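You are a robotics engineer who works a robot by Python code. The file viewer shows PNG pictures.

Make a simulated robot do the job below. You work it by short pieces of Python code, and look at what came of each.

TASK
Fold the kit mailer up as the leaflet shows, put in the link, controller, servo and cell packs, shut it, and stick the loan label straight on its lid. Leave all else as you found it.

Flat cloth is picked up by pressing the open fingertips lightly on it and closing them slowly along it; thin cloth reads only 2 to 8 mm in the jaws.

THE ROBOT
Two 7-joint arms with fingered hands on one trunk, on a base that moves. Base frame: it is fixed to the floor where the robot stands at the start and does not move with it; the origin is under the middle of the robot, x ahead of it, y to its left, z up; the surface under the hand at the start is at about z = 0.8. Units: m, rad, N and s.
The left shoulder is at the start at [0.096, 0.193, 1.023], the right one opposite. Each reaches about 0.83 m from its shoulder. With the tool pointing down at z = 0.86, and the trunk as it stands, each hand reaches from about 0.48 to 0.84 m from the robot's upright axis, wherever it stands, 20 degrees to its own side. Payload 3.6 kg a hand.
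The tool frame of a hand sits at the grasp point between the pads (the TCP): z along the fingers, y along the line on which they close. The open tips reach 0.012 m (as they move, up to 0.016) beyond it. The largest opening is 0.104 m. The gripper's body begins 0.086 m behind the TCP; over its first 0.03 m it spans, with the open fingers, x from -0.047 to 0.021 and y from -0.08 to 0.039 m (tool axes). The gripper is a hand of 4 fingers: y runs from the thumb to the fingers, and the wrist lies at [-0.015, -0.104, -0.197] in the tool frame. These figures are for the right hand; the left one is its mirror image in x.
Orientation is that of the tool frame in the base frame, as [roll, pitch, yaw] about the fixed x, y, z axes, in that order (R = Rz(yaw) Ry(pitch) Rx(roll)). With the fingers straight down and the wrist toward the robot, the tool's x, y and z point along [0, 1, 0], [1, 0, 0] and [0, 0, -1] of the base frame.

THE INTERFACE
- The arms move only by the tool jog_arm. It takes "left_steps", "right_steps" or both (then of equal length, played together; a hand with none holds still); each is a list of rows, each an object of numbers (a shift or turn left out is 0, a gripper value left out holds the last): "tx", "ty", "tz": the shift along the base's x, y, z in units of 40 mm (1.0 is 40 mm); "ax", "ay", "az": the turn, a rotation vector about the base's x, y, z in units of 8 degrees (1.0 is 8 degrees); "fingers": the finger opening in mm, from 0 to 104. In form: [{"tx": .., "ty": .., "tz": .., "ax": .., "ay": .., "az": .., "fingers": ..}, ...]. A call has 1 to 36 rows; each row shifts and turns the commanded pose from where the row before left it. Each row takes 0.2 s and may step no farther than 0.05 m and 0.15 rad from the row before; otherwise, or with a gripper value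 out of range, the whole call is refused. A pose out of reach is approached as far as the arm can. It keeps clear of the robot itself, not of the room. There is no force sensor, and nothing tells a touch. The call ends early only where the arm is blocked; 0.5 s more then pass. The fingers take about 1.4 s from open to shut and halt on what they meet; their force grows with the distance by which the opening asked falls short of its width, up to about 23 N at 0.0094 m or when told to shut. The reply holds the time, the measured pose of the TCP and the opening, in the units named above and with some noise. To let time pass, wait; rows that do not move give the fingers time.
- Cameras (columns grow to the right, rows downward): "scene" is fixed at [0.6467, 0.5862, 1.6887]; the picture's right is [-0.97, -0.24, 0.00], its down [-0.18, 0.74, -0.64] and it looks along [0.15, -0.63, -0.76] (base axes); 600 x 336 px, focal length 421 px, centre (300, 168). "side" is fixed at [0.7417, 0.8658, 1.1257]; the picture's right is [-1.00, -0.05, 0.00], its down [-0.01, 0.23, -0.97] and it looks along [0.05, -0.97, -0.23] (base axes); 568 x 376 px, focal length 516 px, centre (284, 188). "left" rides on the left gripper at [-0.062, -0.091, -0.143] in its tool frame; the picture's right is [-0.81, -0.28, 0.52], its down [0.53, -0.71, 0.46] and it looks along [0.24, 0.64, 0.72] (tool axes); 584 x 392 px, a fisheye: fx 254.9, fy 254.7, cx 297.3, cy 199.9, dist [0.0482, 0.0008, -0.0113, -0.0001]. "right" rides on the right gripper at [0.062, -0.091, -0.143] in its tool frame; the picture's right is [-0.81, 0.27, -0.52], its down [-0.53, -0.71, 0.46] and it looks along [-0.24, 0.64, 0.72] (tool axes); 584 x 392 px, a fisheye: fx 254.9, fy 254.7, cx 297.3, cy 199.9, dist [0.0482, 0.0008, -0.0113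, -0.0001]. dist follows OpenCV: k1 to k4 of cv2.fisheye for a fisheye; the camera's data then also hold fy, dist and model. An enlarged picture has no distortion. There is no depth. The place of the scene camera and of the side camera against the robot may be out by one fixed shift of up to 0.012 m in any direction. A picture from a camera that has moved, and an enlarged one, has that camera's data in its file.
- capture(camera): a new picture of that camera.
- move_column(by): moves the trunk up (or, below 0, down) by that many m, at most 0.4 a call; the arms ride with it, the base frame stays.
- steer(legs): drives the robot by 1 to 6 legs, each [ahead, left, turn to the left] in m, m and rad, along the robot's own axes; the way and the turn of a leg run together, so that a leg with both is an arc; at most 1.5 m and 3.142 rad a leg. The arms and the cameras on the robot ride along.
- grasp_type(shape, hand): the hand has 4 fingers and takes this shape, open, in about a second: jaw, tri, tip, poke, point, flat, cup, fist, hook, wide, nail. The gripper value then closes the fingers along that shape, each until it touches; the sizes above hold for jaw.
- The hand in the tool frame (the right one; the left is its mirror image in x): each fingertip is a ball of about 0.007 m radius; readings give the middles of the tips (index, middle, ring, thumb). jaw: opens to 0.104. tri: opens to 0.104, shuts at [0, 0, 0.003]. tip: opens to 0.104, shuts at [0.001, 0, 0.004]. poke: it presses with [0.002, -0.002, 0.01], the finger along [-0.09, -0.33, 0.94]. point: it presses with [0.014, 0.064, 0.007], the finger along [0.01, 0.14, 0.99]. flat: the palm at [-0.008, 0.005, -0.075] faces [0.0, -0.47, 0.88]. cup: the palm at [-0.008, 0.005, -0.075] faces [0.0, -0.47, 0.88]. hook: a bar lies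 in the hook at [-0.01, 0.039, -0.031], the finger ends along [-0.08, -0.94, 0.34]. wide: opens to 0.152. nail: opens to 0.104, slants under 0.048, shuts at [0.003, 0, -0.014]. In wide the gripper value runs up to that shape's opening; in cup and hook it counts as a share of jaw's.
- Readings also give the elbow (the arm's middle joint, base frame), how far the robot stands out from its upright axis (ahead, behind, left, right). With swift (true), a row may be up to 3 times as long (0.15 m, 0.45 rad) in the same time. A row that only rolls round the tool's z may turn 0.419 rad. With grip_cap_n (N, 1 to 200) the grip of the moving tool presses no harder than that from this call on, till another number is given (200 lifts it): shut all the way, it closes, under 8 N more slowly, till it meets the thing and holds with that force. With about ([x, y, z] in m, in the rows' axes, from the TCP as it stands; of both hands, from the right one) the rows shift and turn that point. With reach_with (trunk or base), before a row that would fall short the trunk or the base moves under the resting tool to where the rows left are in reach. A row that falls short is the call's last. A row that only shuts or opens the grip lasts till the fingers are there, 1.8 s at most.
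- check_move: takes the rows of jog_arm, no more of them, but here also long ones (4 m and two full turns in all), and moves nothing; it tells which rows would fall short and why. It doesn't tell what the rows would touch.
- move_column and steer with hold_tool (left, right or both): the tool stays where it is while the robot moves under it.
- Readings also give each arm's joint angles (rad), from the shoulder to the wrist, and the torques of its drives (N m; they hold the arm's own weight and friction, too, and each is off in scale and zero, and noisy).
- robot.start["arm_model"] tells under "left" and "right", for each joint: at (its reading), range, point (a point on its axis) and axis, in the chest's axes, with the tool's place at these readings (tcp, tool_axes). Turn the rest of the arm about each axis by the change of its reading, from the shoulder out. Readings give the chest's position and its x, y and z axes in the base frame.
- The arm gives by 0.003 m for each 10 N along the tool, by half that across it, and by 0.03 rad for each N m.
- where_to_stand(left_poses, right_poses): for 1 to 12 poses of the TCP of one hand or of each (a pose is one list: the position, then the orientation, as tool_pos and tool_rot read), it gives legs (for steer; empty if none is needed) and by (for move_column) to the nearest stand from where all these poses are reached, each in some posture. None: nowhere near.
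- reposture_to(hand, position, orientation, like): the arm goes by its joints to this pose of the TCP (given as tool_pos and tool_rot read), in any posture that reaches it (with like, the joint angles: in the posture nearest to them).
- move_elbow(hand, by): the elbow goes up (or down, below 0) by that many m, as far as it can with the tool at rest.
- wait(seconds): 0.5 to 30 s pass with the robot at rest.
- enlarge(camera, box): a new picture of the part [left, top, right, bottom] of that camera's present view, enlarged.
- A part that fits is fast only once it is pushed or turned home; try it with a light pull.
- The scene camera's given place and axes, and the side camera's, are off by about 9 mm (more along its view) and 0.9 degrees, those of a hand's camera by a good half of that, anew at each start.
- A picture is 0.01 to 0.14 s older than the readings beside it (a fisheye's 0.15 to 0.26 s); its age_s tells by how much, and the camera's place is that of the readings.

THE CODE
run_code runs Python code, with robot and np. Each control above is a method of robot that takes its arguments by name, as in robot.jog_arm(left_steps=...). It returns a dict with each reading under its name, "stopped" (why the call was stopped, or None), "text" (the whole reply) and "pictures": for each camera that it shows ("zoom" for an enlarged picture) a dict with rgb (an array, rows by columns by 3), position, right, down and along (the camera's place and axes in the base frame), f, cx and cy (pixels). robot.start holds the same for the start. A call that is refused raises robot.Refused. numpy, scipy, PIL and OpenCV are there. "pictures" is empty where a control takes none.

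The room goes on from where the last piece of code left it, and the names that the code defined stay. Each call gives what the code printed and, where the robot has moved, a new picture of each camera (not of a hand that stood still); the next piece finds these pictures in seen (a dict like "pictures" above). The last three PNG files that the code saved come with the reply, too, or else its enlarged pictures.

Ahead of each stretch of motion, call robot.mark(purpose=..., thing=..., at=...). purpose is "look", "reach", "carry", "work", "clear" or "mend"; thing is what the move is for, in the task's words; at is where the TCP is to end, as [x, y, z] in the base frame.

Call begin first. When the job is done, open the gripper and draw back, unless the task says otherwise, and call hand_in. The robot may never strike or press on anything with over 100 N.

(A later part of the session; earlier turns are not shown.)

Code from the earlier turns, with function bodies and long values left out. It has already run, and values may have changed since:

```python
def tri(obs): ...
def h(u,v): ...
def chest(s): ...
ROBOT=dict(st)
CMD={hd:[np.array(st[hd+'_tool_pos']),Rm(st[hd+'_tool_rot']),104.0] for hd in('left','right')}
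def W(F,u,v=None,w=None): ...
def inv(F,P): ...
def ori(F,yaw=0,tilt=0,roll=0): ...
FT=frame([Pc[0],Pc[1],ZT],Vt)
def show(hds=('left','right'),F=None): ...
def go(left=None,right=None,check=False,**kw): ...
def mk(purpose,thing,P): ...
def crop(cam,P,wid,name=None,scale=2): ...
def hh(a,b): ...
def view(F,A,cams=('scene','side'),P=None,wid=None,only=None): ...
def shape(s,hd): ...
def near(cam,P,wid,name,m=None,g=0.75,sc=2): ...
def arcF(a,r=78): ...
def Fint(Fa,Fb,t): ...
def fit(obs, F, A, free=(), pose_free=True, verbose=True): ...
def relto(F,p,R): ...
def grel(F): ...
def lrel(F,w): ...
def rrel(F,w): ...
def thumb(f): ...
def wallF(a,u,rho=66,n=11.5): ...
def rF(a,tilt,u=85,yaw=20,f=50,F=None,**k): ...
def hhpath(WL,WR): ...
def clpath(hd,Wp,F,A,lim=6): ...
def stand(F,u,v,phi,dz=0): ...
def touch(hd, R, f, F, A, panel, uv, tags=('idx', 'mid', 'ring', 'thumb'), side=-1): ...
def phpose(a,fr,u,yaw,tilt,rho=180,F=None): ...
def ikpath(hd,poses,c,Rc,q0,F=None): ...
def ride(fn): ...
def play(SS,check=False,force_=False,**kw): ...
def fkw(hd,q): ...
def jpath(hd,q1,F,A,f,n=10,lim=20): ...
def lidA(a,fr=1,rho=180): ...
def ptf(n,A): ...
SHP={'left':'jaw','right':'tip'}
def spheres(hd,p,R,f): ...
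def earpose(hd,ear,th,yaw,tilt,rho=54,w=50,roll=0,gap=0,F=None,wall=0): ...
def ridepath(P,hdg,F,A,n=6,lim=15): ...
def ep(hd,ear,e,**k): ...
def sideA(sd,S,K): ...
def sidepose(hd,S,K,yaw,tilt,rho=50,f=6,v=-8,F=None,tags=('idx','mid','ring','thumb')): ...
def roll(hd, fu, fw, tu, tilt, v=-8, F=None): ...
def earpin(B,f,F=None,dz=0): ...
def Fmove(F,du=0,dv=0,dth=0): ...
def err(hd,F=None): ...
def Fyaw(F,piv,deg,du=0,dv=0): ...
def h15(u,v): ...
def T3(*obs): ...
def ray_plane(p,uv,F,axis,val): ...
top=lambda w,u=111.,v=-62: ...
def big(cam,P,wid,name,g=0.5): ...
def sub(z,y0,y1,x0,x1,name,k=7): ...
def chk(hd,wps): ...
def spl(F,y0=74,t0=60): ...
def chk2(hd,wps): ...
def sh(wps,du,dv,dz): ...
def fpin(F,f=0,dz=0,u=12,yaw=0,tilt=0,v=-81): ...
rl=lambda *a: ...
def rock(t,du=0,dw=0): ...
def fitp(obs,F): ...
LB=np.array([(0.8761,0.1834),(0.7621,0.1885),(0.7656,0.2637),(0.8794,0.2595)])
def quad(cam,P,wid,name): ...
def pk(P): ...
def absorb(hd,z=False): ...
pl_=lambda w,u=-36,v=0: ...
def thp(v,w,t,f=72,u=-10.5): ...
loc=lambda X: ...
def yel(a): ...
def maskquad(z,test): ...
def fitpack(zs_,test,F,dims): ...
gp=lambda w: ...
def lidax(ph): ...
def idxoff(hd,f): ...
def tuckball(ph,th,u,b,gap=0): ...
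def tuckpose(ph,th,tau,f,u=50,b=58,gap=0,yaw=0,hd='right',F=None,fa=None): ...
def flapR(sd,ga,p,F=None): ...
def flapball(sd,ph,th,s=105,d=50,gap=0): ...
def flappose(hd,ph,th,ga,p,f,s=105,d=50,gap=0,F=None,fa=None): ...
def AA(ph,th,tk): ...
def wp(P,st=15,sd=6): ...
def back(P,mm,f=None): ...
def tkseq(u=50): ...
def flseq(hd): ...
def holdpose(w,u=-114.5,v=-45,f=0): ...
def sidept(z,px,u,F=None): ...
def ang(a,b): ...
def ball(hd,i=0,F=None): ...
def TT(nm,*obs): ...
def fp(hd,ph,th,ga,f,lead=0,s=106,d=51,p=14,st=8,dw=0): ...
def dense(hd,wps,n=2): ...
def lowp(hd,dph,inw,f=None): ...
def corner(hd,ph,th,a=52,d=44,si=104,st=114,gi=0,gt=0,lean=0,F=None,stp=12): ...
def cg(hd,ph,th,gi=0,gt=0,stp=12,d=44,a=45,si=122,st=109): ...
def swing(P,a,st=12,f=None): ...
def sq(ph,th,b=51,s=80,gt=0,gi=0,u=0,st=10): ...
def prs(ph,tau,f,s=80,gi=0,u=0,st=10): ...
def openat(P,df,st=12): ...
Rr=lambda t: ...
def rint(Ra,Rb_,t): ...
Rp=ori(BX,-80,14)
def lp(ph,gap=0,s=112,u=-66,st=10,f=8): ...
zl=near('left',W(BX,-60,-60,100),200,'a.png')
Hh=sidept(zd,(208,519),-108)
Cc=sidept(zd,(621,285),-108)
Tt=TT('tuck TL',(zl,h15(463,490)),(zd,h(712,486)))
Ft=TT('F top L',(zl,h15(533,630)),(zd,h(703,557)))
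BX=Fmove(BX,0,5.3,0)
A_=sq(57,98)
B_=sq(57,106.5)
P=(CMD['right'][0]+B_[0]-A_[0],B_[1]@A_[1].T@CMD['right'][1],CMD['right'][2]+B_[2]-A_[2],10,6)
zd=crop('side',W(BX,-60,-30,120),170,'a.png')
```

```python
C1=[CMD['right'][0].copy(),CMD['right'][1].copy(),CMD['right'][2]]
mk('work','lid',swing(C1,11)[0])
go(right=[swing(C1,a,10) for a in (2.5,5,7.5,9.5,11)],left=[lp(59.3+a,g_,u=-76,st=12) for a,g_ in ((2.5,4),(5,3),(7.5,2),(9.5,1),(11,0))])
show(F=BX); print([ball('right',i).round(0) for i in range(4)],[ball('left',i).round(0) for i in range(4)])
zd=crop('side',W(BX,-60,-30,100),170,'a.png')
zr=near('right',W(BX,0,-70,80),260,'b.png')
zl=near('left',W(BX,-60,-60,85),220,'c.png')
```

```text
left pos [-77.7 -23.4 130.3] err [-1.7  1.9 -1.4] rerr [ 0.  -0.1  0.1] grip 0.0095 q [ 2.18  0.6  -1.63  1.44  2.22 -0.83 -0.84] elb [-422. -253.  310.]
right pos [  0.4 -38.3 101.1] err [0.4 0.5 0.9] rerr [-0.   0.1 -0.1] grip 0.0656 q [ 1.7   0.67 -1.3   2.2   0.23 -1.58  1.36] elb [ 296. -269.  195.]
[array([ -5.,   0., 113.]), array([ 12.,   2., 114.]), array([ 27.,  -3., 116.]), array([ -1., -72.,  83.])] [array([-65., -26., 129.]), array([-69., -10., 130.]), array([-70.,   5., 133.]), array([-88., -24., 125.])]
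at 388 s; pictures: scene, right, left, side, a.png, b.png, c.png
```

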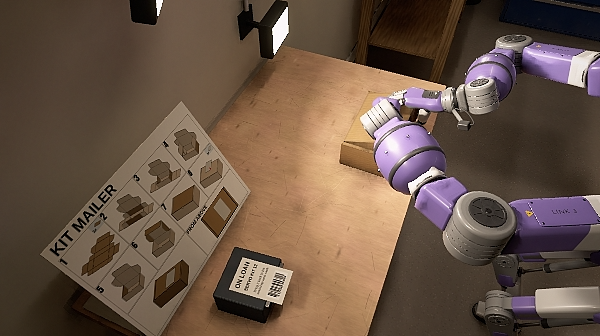

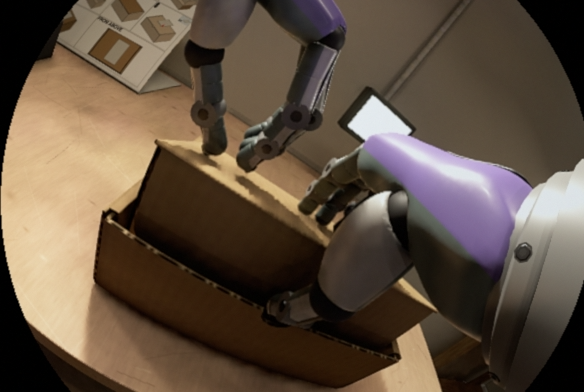

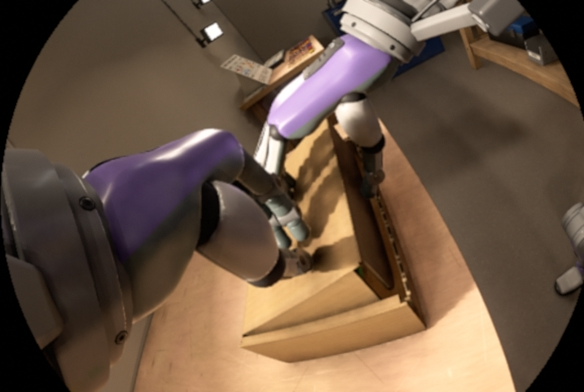

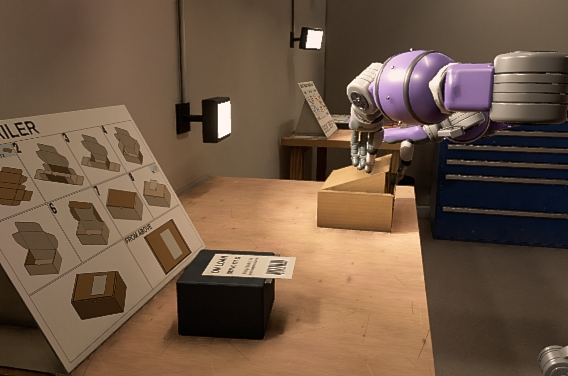

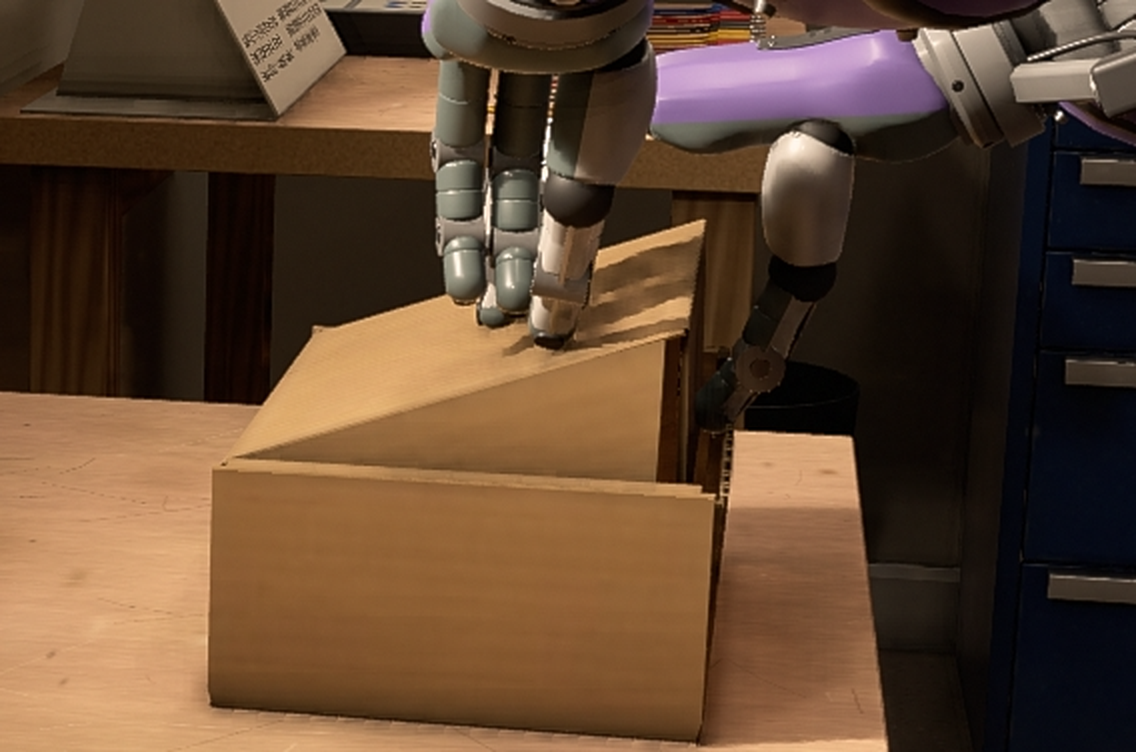

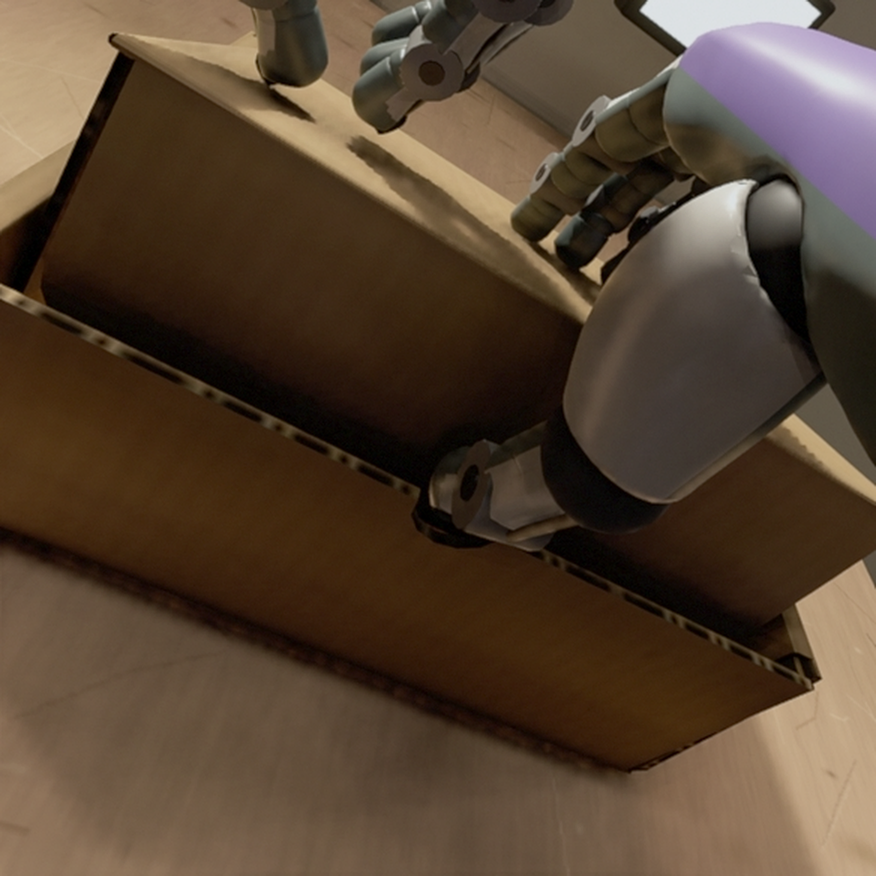

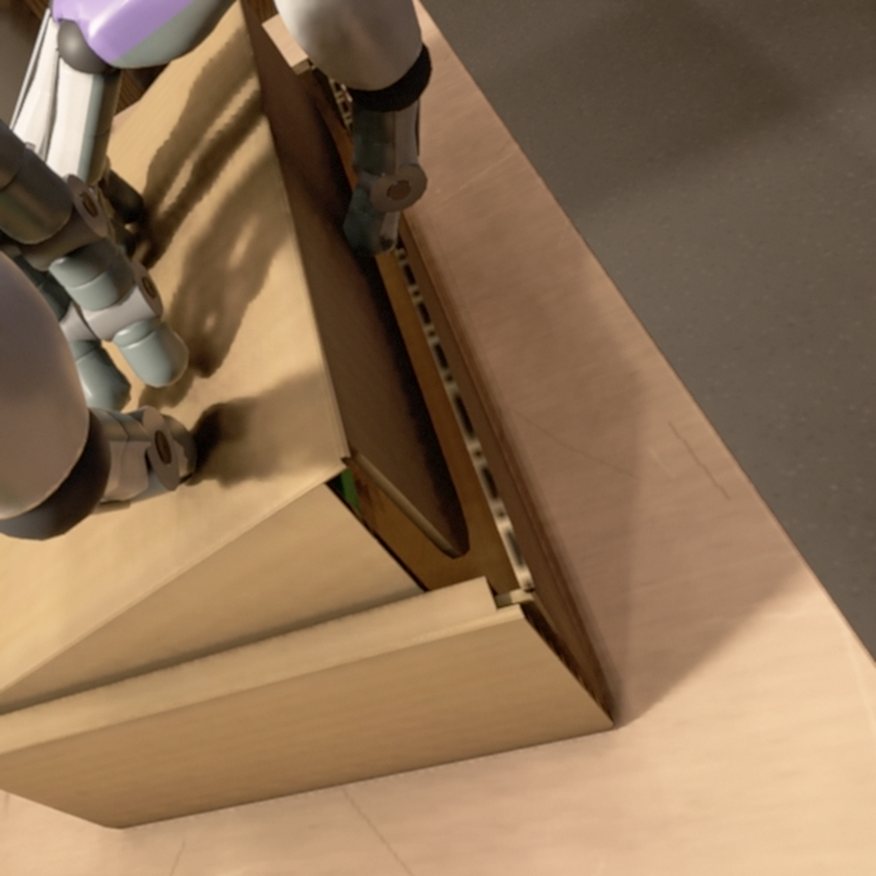

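```python
pr,Rr_=CMD['right'][0].copy(),CMD['right'][1].copy()
up=lambda du,dv,dw: pr+BX['M']@np.array([du,dv,dw])/1000
mk('clear','tuck flap',up(40,-20,70))
go(right=[(up(0,-2,4),Rr_,104,45,6),(up(0,-5,9),Rr_,104,3,6),(up(0,-12,22),Rr_,104,8,6)],left=[lp(71.5,0,u=-76,st=2)])
mk('work','lid',lp(92,0,u=-76)[0])
go(right=[(up(25,-20,55),Rr_,80,14,6),(up(75,-25,75),Rr_,50,16,6)],left=[lp(a,0,u=-76,s=s_,st=7) for a,s_ in ((76,113),(81,115),(86,117),(90,118),(92.5,118))])
show(F=BX); print([ball('left',i).round(0) for i in range(4)],ROBOT['left_joint torques'])
zd=crop('side',W(BX,-60,-10,70),130,'a.png')
zr=near('right',W(BX,0,-40,80),300,'b.png')
zl=near('left',W(BX,-60,-60,75),220,'c.png')
```

```text
left pos [-75.8 -42.7  92.1] err [0.2 1.6 2.7] rerr [ 0.  -0.1  0.1] grip 0.0092 q [ 2.11  0.64 -1.65  1.54  2.16 -0.74 -0.82] elb [-426. -260.  284.]
right pos [ 74.8 -64.7 175.1] err [-0.2 -0.9 -0.1] rerr [-0.2  0.1 -0.1] grip 0.052 q [ 1.8   0.95 -1.12  2.38  0.52 -1.56  1.27] elb [ 362. -312.  242.]
[array([-63., -46.,  91.]), array([-67., -30.,  92.]), array([-68., -14.,  94.]), array([-86., -45.,  87.])] [13.16, -1.47, 6.3, 0.01, 0.21, 0.11, 0.1]
at 392 s; pictures: scene, right, left, side, a.png, b.png, c.png
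```

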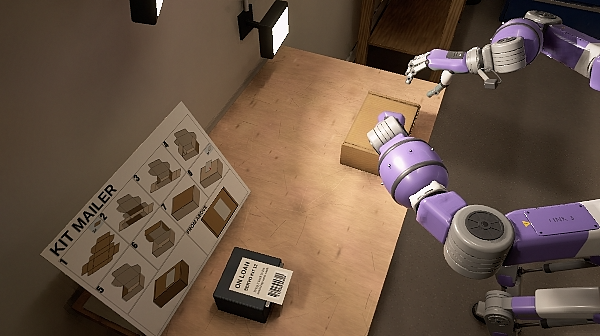

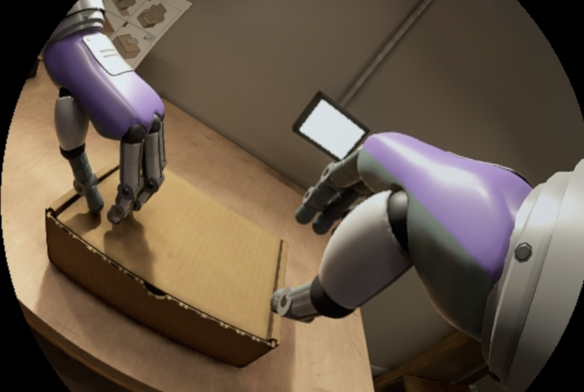

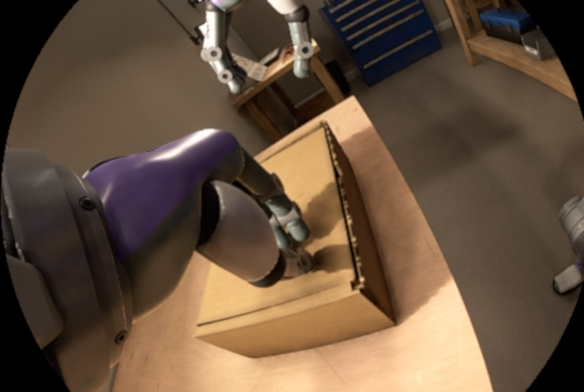

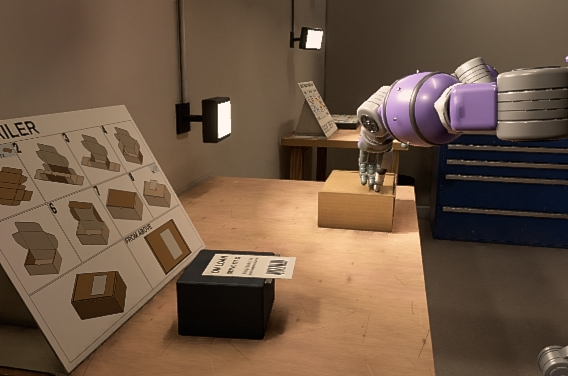

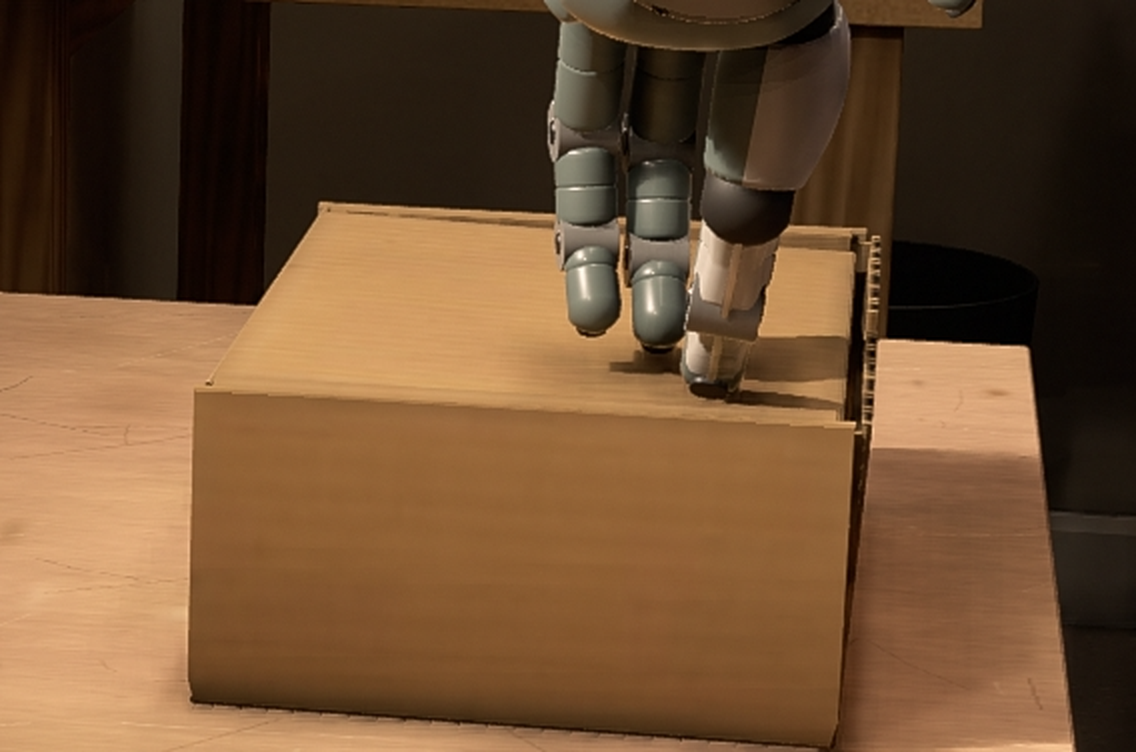

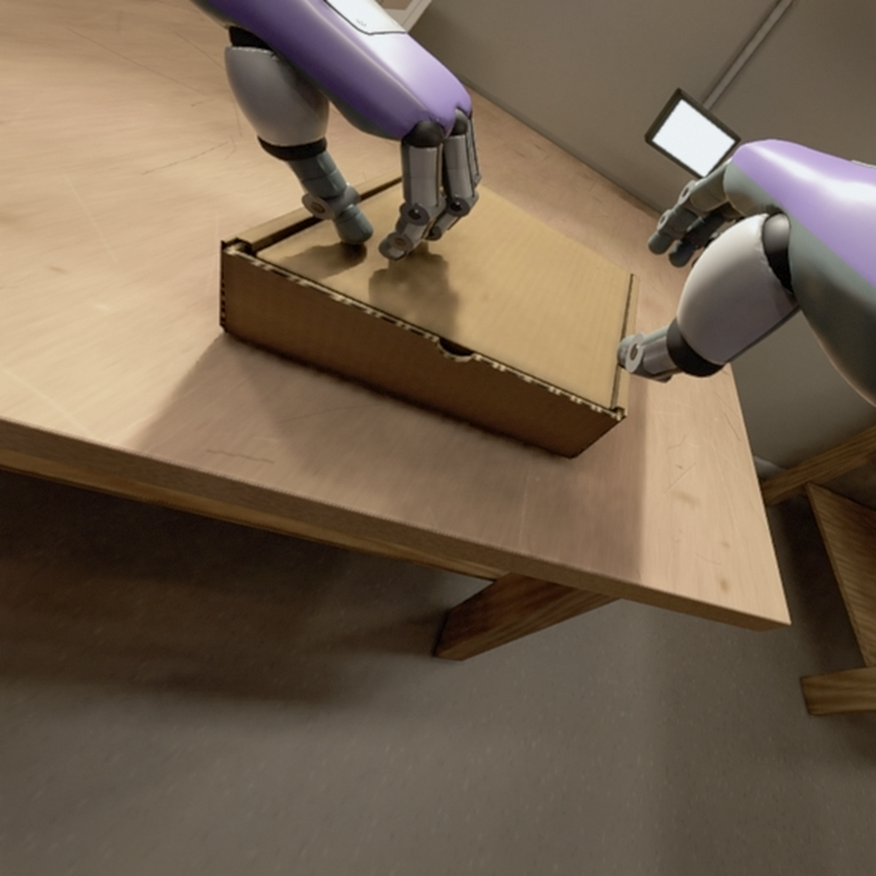

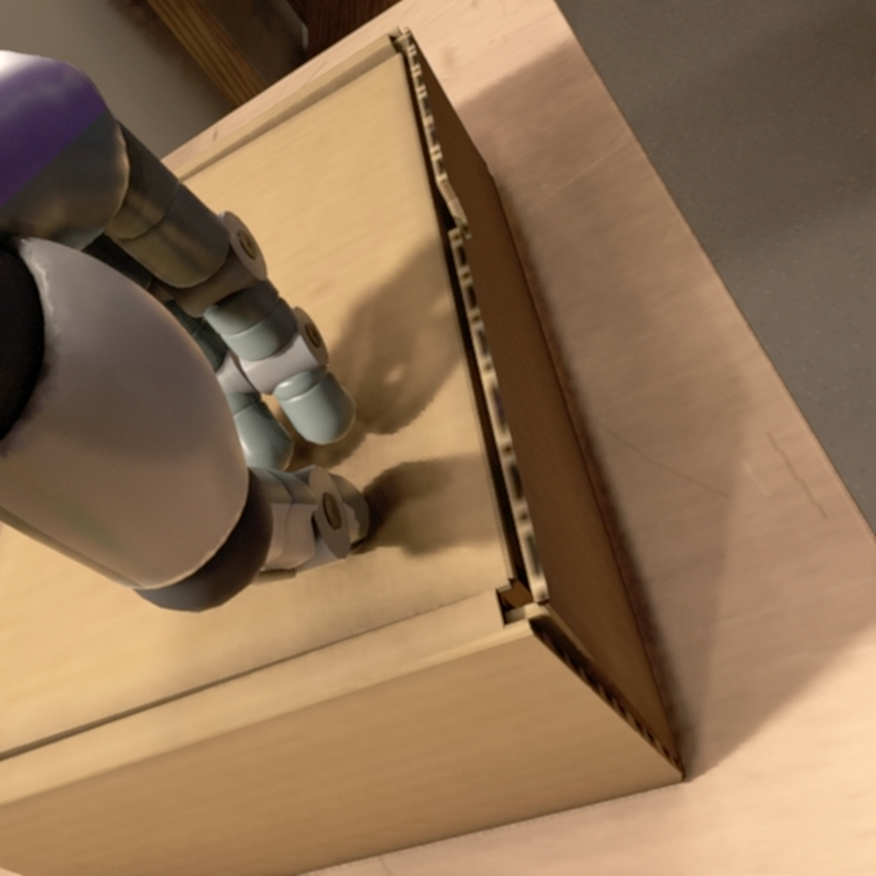

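```python
pl0=CMD['left'][0].copy()
mk('clear','lid',pl0+[0,0,0.045])
go(left=[(pl0+[0,0,0.012],Rp,8,5,6),(pl0+BX['M']@np.array([-14,0,45])/1000,Rp,20,14,6)])
zd=crop('side',W(BX,-60,-10,70),130,'a.png')
zl=near('left',W(BX,-30,-40,75),260,'b.png')
zs=crop('scene',np.r_[LB.mean(0),0.874],130,'c.png')
```

```text
at 394 s; pictures: scene, left, side, a.png, b.png, c.png
```

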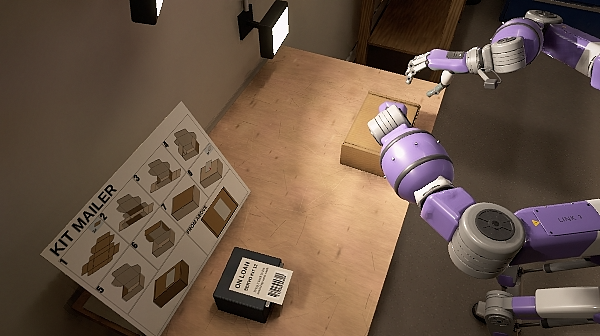

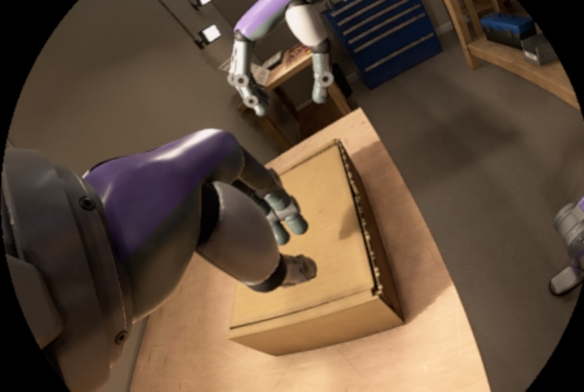

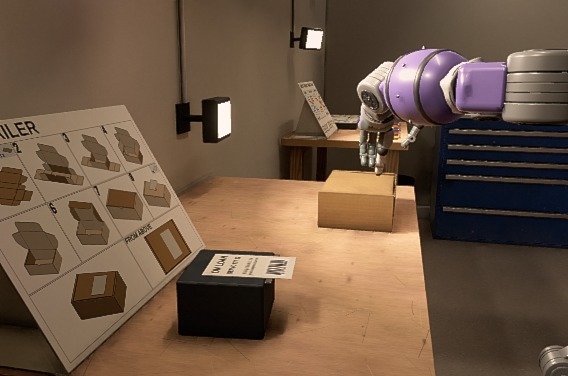

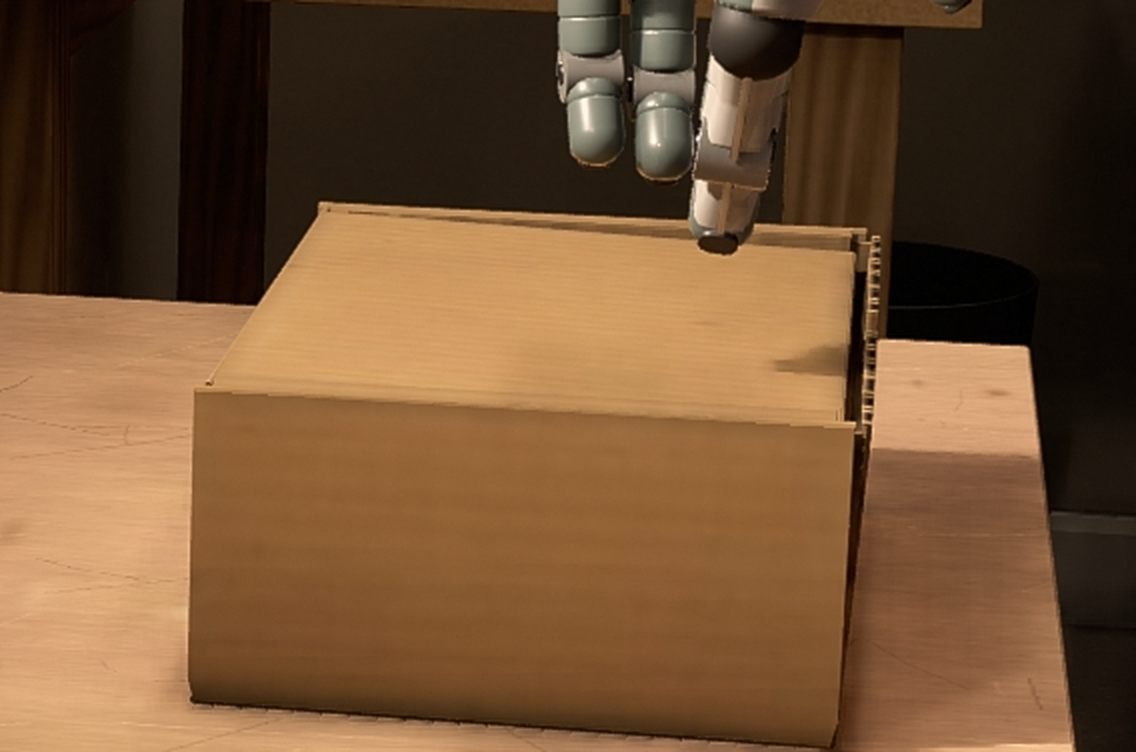

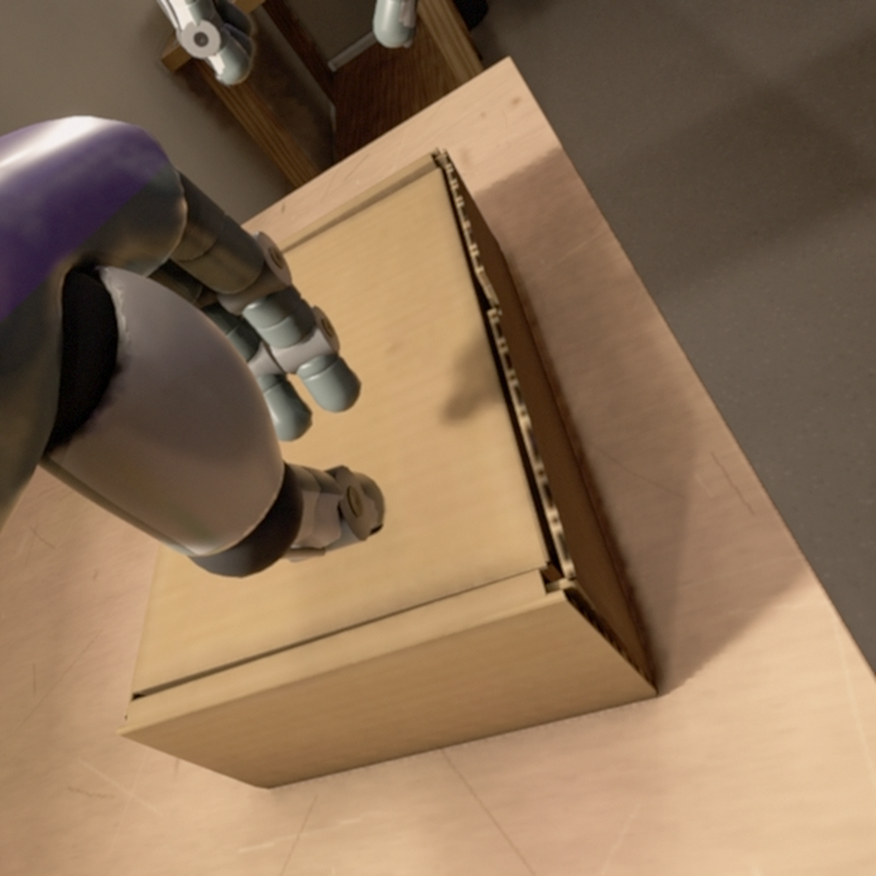

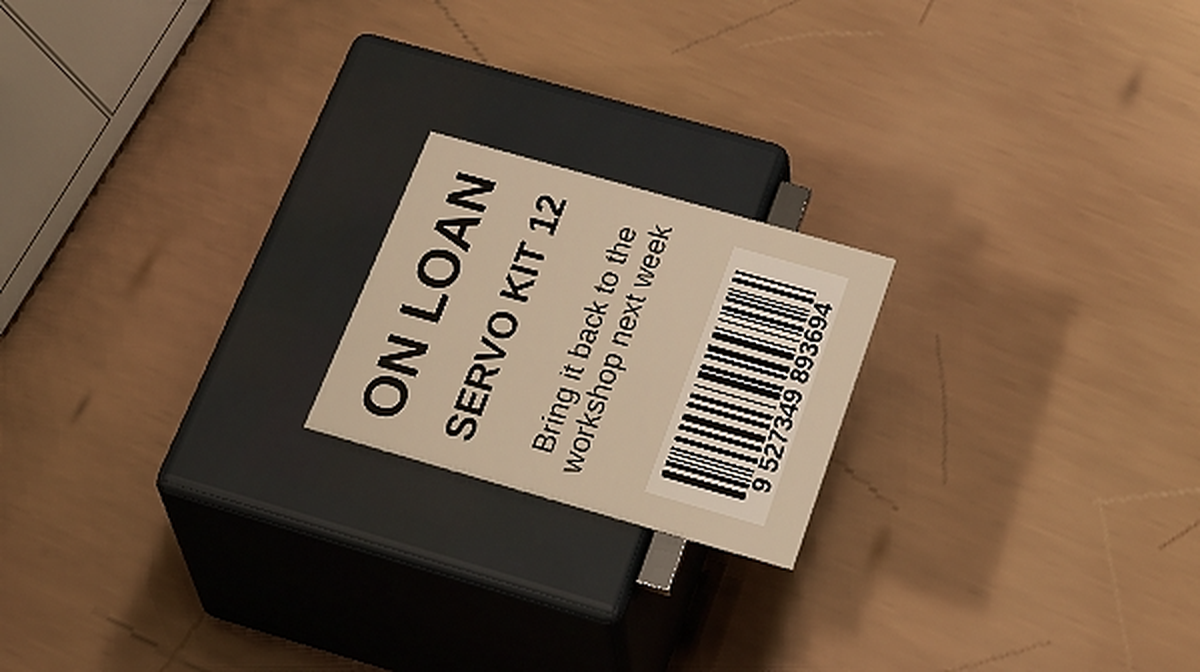

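```python
zd=crop('side',np.r_[LB.mean(0),0.86],150,'a.png')
zd2=crop('side',np.r_[(LB[1]+LB[2])/2+[0.015,0],0.87],60,'b.png')
print(LB)
```

```text
[[0.8761 0.1834]
 [0.7621 0.1885]
 [0.7656 0.2637]
 [0.8794 0.2595]]
at 394 s; pictures: a.png, b.png
```

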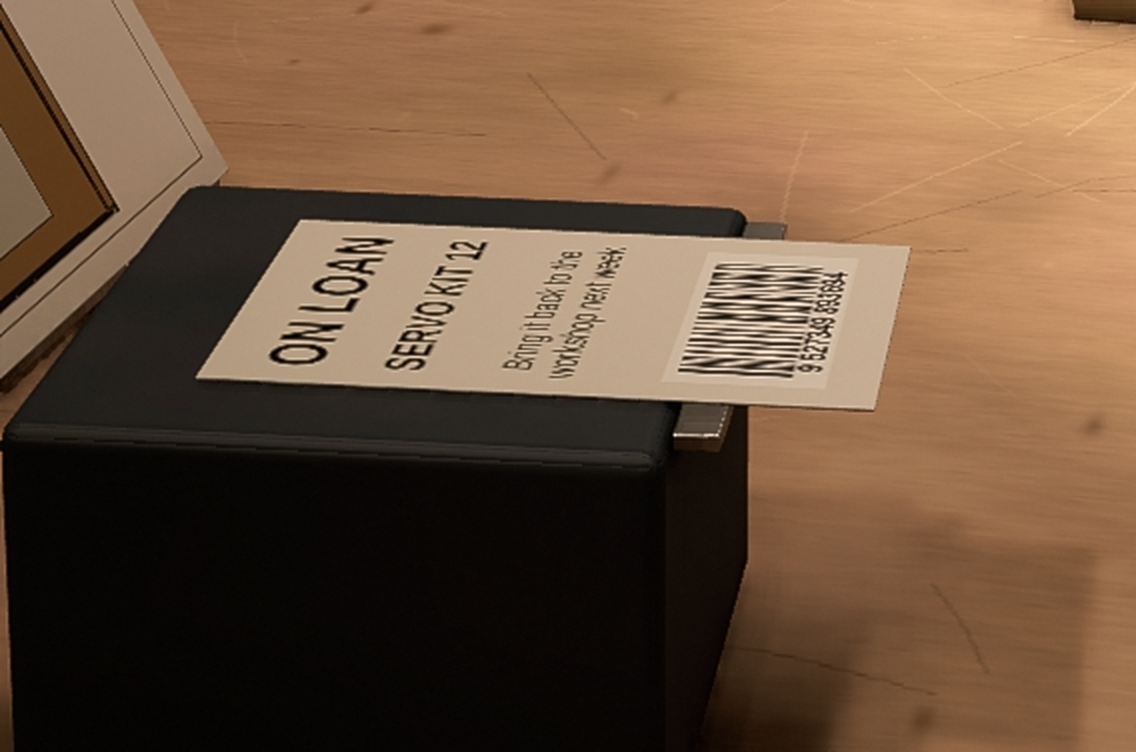

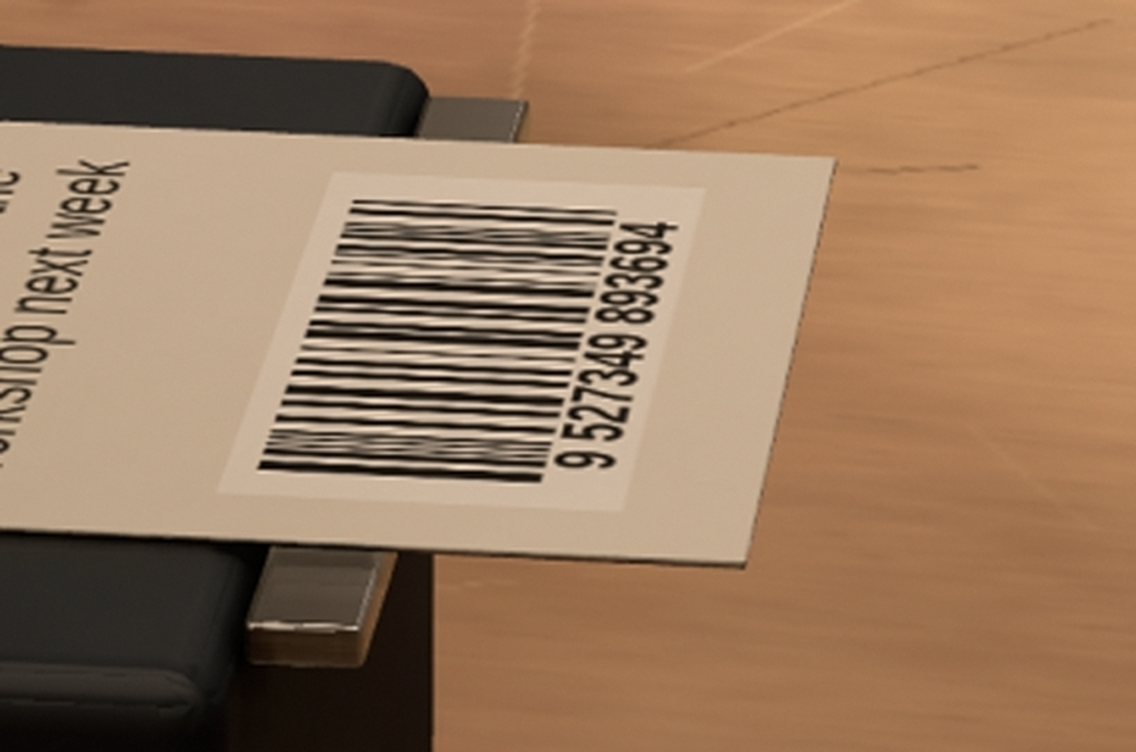

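```python
def TF(nm,F,*obs):
    P,e=tri(list(obs)); print(nm,inv(F,P).round(1),np.round(np.array(e)*1000,1)); return P
cs_=[TF('farR',FT,(zs,h(431,131)),(zd,h(301,220))),TF('nearR',FT,(zs,h(896,260)),(zd,h(911,247))),TF('nearL',FT,(zs,h(793,570)),(zd,h(874,410))),TF('farL',FT,(zs,h(304,427)),(zd,h(197,378)))]
barL=TF('barL',FT,(zs,h(669,592)),(zd,h(719,436))); barR=TF('barR',FT,(zs,h(811,188)),(zd,h(787,224)))
cs_=np.array(cs_); vv=(cs_[0]-cs_[1]+cs_[3]-cs_[2])/2; print(np.linalg.norm(vv),np.linalg.norm(cs_[1]-cs_[2]))
vv[2]=0; vv/=np.linalg.norm(vv)
FLb={'O':(cs_[1]+cs_[2])/2,'M':np.c_[np.cross(vv,[0,0,1.]),vv,[0,0,1.]]}
print(inv(FLb,barL),inv(FLb,barR),inv(FT,FLb['O']))
zdisp0=(zs,zd)
for tau in (62,66,70):
    Rl_=ori(FLb,0,tau); P=W(FLb,0,11,0)-Rl_@np.array([0,0,3.5])/1000
    for f_ in (30,0):
        S=spheres('left',P,Rl_,f_); Q=np.array([inv(FT,x) for x in S[0]]); r_=np.array(S[1])
        dt=np.where(Q[:,1]>0,Q[:,2],np.hypot(Q[:,1],np.maximum(Q[:,2],0)))-r_; k=np.argmin(dt)
        print(tau,f_,S[2][k],dt[k].round(1),Q[k].round(0))
```

```text
farR [-859.1  299.1   75.6] [0.1 0.1]
nearR [-846.7  185.6   75.8] [0. 0.]
nearL [-922.2  177.2   75.8] [0.1 0.1]
farL [-934.8  290.7   75.6] [0. 0.]
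barL [-936.8  200.    75.1] [0.1 0.1]
barR [-837.2  211.2   74.6] [0.1 0.1]
0.11411305343249833 0.07596125919137853
[-50.04194883  24.19229818  -0.69686096] [50.15880451 24.3877467  -1.14452212] [-884.42430786  181.42949532   75.78615153]
62 30 wrist 33.8 [-876.  -28.   80.]
62 0 wrist 33.8 [-876.  -28.   80.]
66 30 wrist 19.4 [-876.  -28.   64.]
66 0 wrist 19.4 [-876.  -28.   64.]
70 30 wrist 5.0 [-877.  -27.   49.]
70 0 wrist 5.0 [-877.  -27.   49.]
at 394 s; pictures: none, as the robot has not moved
```

```python
def lg(v,w,tau,f,u=0,st=12,F=None,roll=0):
    F=F or FLb; Rl_=ori(F,0,tau,roll)
    return (W(F,u,v,w)-Rl_@np.array([0,0,3.5])/1000,Rl_,f,st,7)
Rq=ori(BX,75,12)
WRh=[(W(BX,100,-15,170),rint(CMD['right'][1],Rq,0.55),30,25,8),(W(BX,95,40,150),Rq,8,25,8)]
Lc=CMD['left'][1]; G_=lg(-40,8,65,30)
WL=[(W(FT,-540,90,160),rint(Lc,G_[1],0.3),70,40,8),(W(FT,-720,100,150),rint(Lc,G_[1],0.7),40,45,8),(W(FT,-850,118,105),rint(Lc,G_[1],0.97),30,40,8),lg(-40,8,65,30,st=25),lg(-12,2,65,30)]
clpath('left',WL,BX,AA(90,90,90),12); clpath('right',WRh,BX,AA(90,90,90),12)
print(chk2('right',WRh)); print(chk2('left',WL+[lg(13.5,0,65,30),lg(-10,30,75,0),lg(-20,70,85,0)]))
c,Rc=chest(ROBOT); ikpath('left',[(w_[0],w_[1]) for w_ in WL+[lg(13.5,0,65,30),lg(-20,70,85,0),lg(-46,130,85,0,F=BX),lg(-46,94,78,0,F=BX)]],c,Rc,ROBOT['left_joint angles'])
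```

```text
11 every row is in reach
29 every row is in reach
    0.1 [ 2.01  1.15 -1.47  2.    1.65 -0.43 -0.32] [-533. -379.  284.]
    0.1 [ 1.73  1.54 -1.53  2.09  2.12  0.36 -0.85] [-567. -496.  287.]
    0.0 [ 1.45  1.46 -1.51  1.8   1.94  0.9  -0.54] [-563. -481.  262.]
    0.0 [ 1.35  1.37 -1.42  1.62  1.89  0.91 -0.44] [-557. -464.  241.]
    0.0 [ 1.32  1.28 -1.32  1.5   1.85  0.83 -0.41] [-549. -447.  222.]
    0.0 [ 1.3   1.2  -1.23  1.39  1.79  0.76 -0.38] [-539. -431.  205.]
    0.0 [ 1.18  1.23 -1.13  1.44  1.63  1.1  -0.31] [-542. -445.  202.]
    0.0 [ 1.06  0.16 -1.22  1.69  1.54  1.21 -1.5 ] [-281. -367.   31.]
    0.0 [ 0.97  0.14 -1.16  1.68  1.59  1.14 -1.53] [-275. -390.   18.]
at 394 s; pictures: scene, side
```

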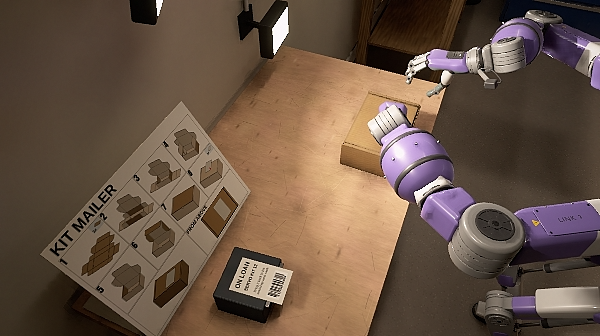

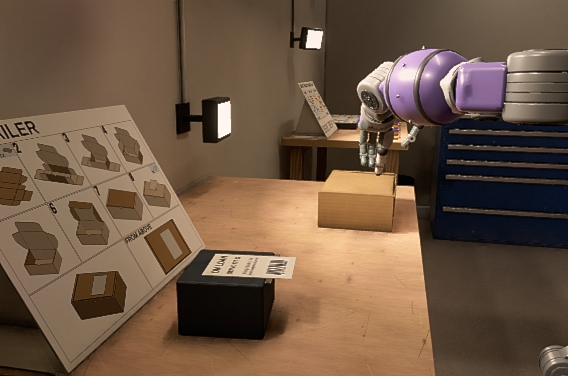

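```python
mk('reach','loan label',lg(13.5,0,65,30)[0])
shape('tri','left'); SHP['left']='jaw'
print(ROBOT['left_fingertips'])
go(left=WL,right=WRh)
show(('left',),F=FLb); show(('right',),F=BX); print(ROBOT['left_fingertips'],[ball('left',i,FLb).round(1) for i in range(4)])
zd=crop('side',W(FLb,0,-20,0),200,'a.png')
zs=crop('scene',W(FLb,0,0,0),150,'b.png')
zr=near('right',W(BX,0,0,78),330,'c.png')
```

```text
[[-0.0085, 0.0575, 0.0029], [0.0095, 0.057, 0.0051], [0.0248, -0.0059, -0.0495], [-0.0007, -0.0591, 0.0021]]
left pos [  0.5 -13.8   2.6] err [ 0.5  1.4 -0.9] rerr [ 0.   0.2 -0.3] grip 0.0308 q [ 0.76  1.14 -0.51  1.51 -1.5  -0.57  2.65] elb [ -63. -505.   87.]
right pos [ 95.9  39.3 149.5] err [ 0.9 -0.7 -0.5] rerr [ 0.1  0.  -0.2] grip 0.009 q [ 1.93  0.71 -1.07  1.11  1.95 -1.31 -0.96] elb [ 306. -256.  256.]
[[-0.0084, 0.0209, 0.0034], [0.0086, 0.022, 0.0035], [0.0248, -0.0068, -0.0552], [0.0004, -0.0229, 0.0028]] [array([ 9. , -1.9, 20.1]), array([-8. , -1.3, 21.1]), array([-24.5, -66.6,  19.9]), array([ -0. , -20.9, -19.3])]
at 399 s; pictures: scene, right, left, side, a.png, b.png, c.png
```

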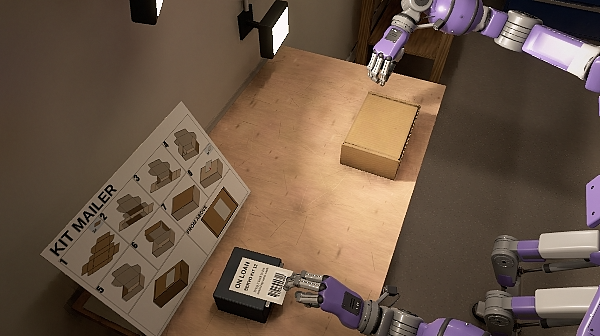

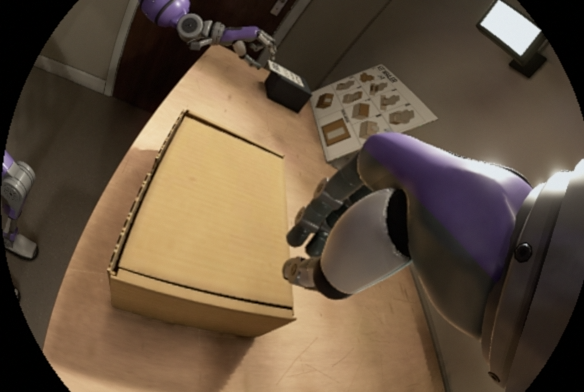

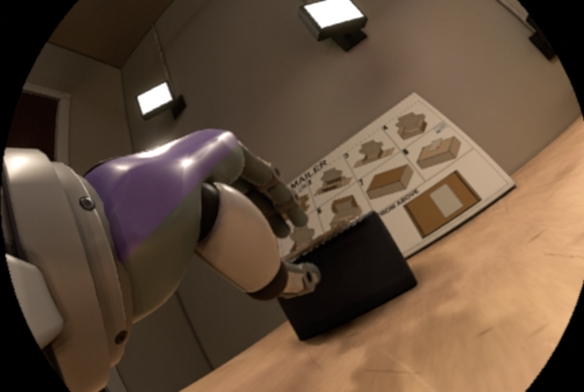

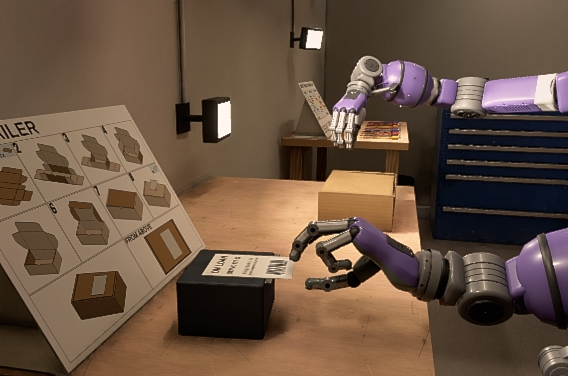

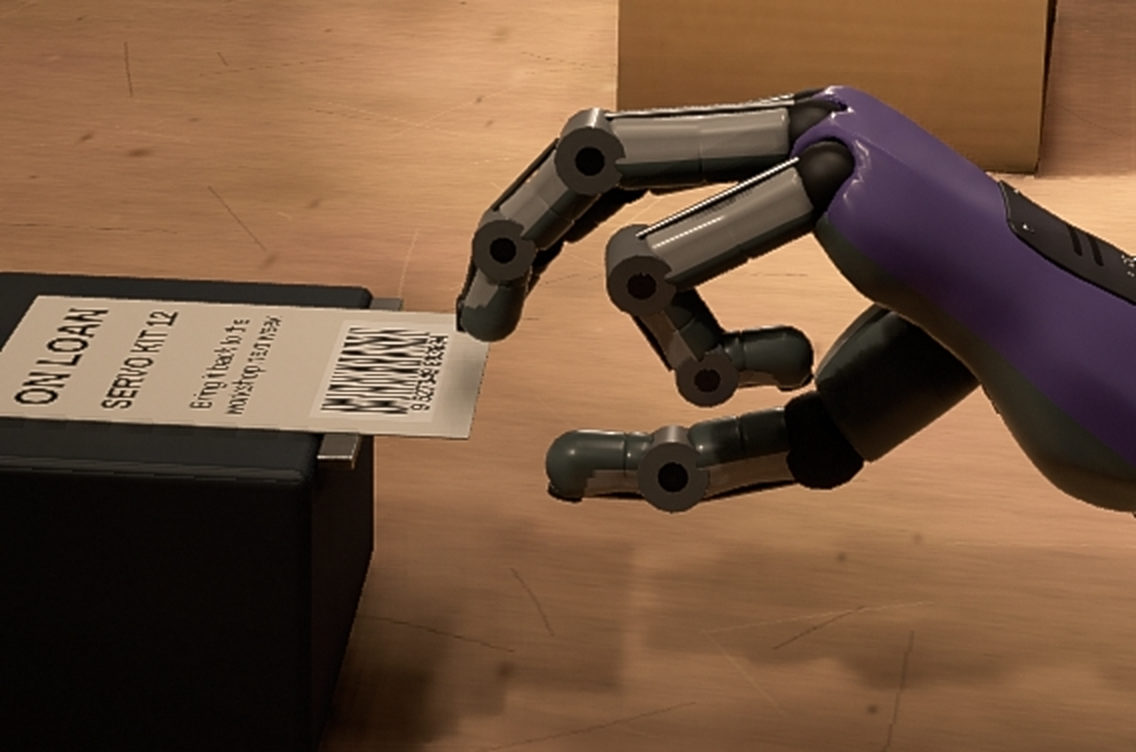

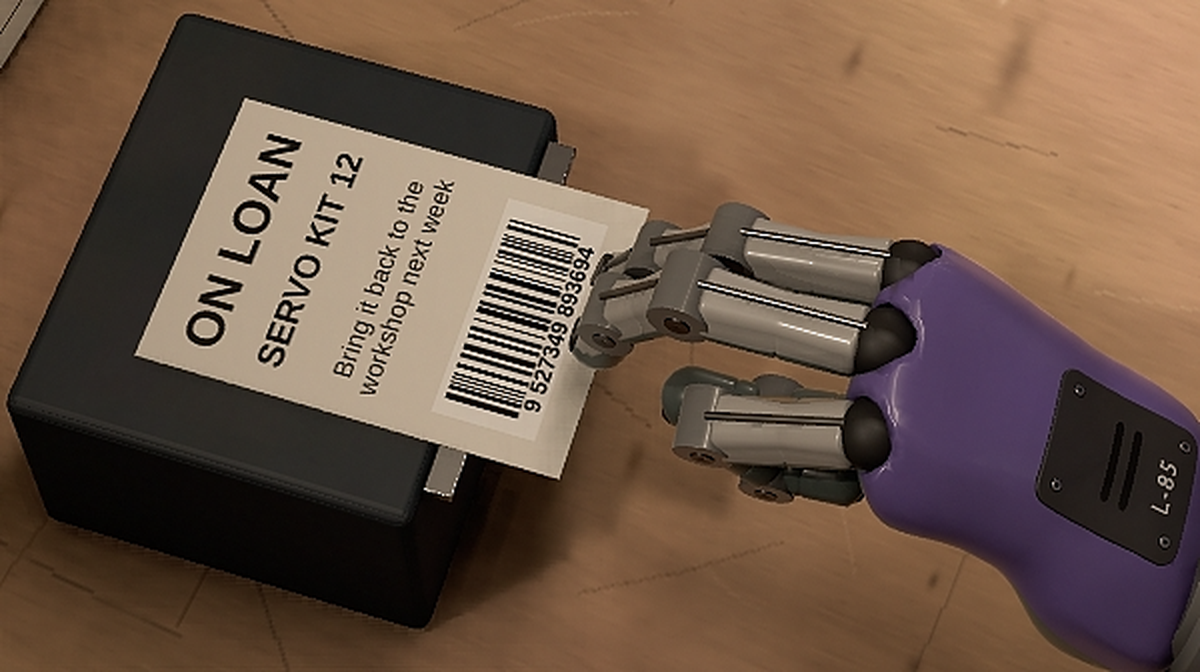

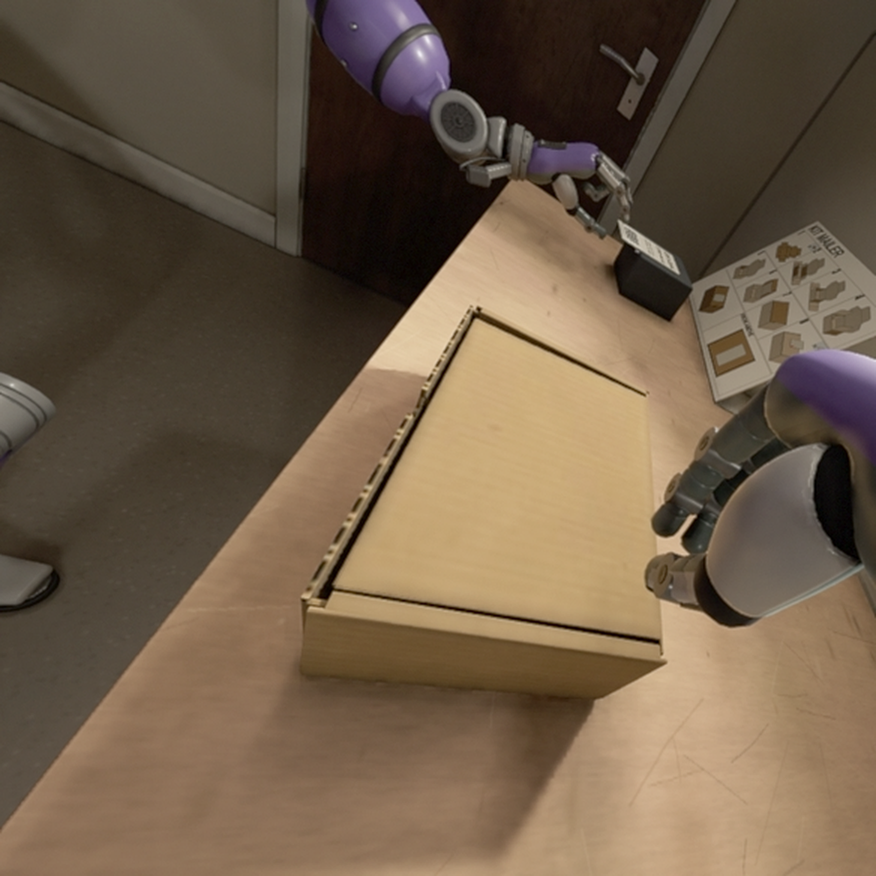

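```python
for i,px in ((1,(488,314)),(3,(571,460))):
    b_=ball('left',i,FLb); print(b_.round(1),ray_plane(zd,h(*px),FLb,0,b_[0]).round(1))
absorb('left',z=True)
go(left=[lg(2,0.5,65,28,st=9),lg(13,0,65,22,st=6)])
show(('left',),F=FLb)
go(left=[(None,None,0)],grip_cap_n=12)
show(('left',),F=FLb); print(ROBOT['left_fingertips'],[ball('left',i,FLb).round(1) for i in range(4)])
zd=crop('side',W(FLb,0,20,0),160,'a.png')
zs=crop('scene',W(FLb,0,30,0),130,'b.png')
```

```text
[-8.  -1.3 21.1] [-8.  -1.6 17.9]
[ -0.  -20.9 -19.3] [ -0.  -20.9 -20.3]
left pos [0.2 9.8 0.4] err [ 0.2 -0.  -1.1] rerr [-0.1  0.2 -0.3] grip 0.0209 q [ 0.87  1.07 -0.54  1.41 -1.58 -0.51  2.7 ] elb [ -52. -487.   75.]
left pos [-0.   9.3  2.5] err [-0.  -0.5  1. ] rerr [ 0.1  0.2 -0.3] grip 0.007 q [ 0.87  1.07 -0.54  1.41 -1.58 -0.51  2.7 ] elb [ -52. -487.   75.]
[[-0.0079, 0.0048, 0.0042], [0.0085, 0.0067, 0.0033], [0.0245, -0.0068, -0.0576], [-0.0011, -0.0122, 0.0014]] [array([ 7.9, 15.1,  5.1]), array([-8.5, 15.2,  7.2]), array([-24.7, -45.7,  20.7]), array([ 1. ,  5.4, -9.1])]
at 402 s; pictures: scene, left, side, a.png, b.png
```

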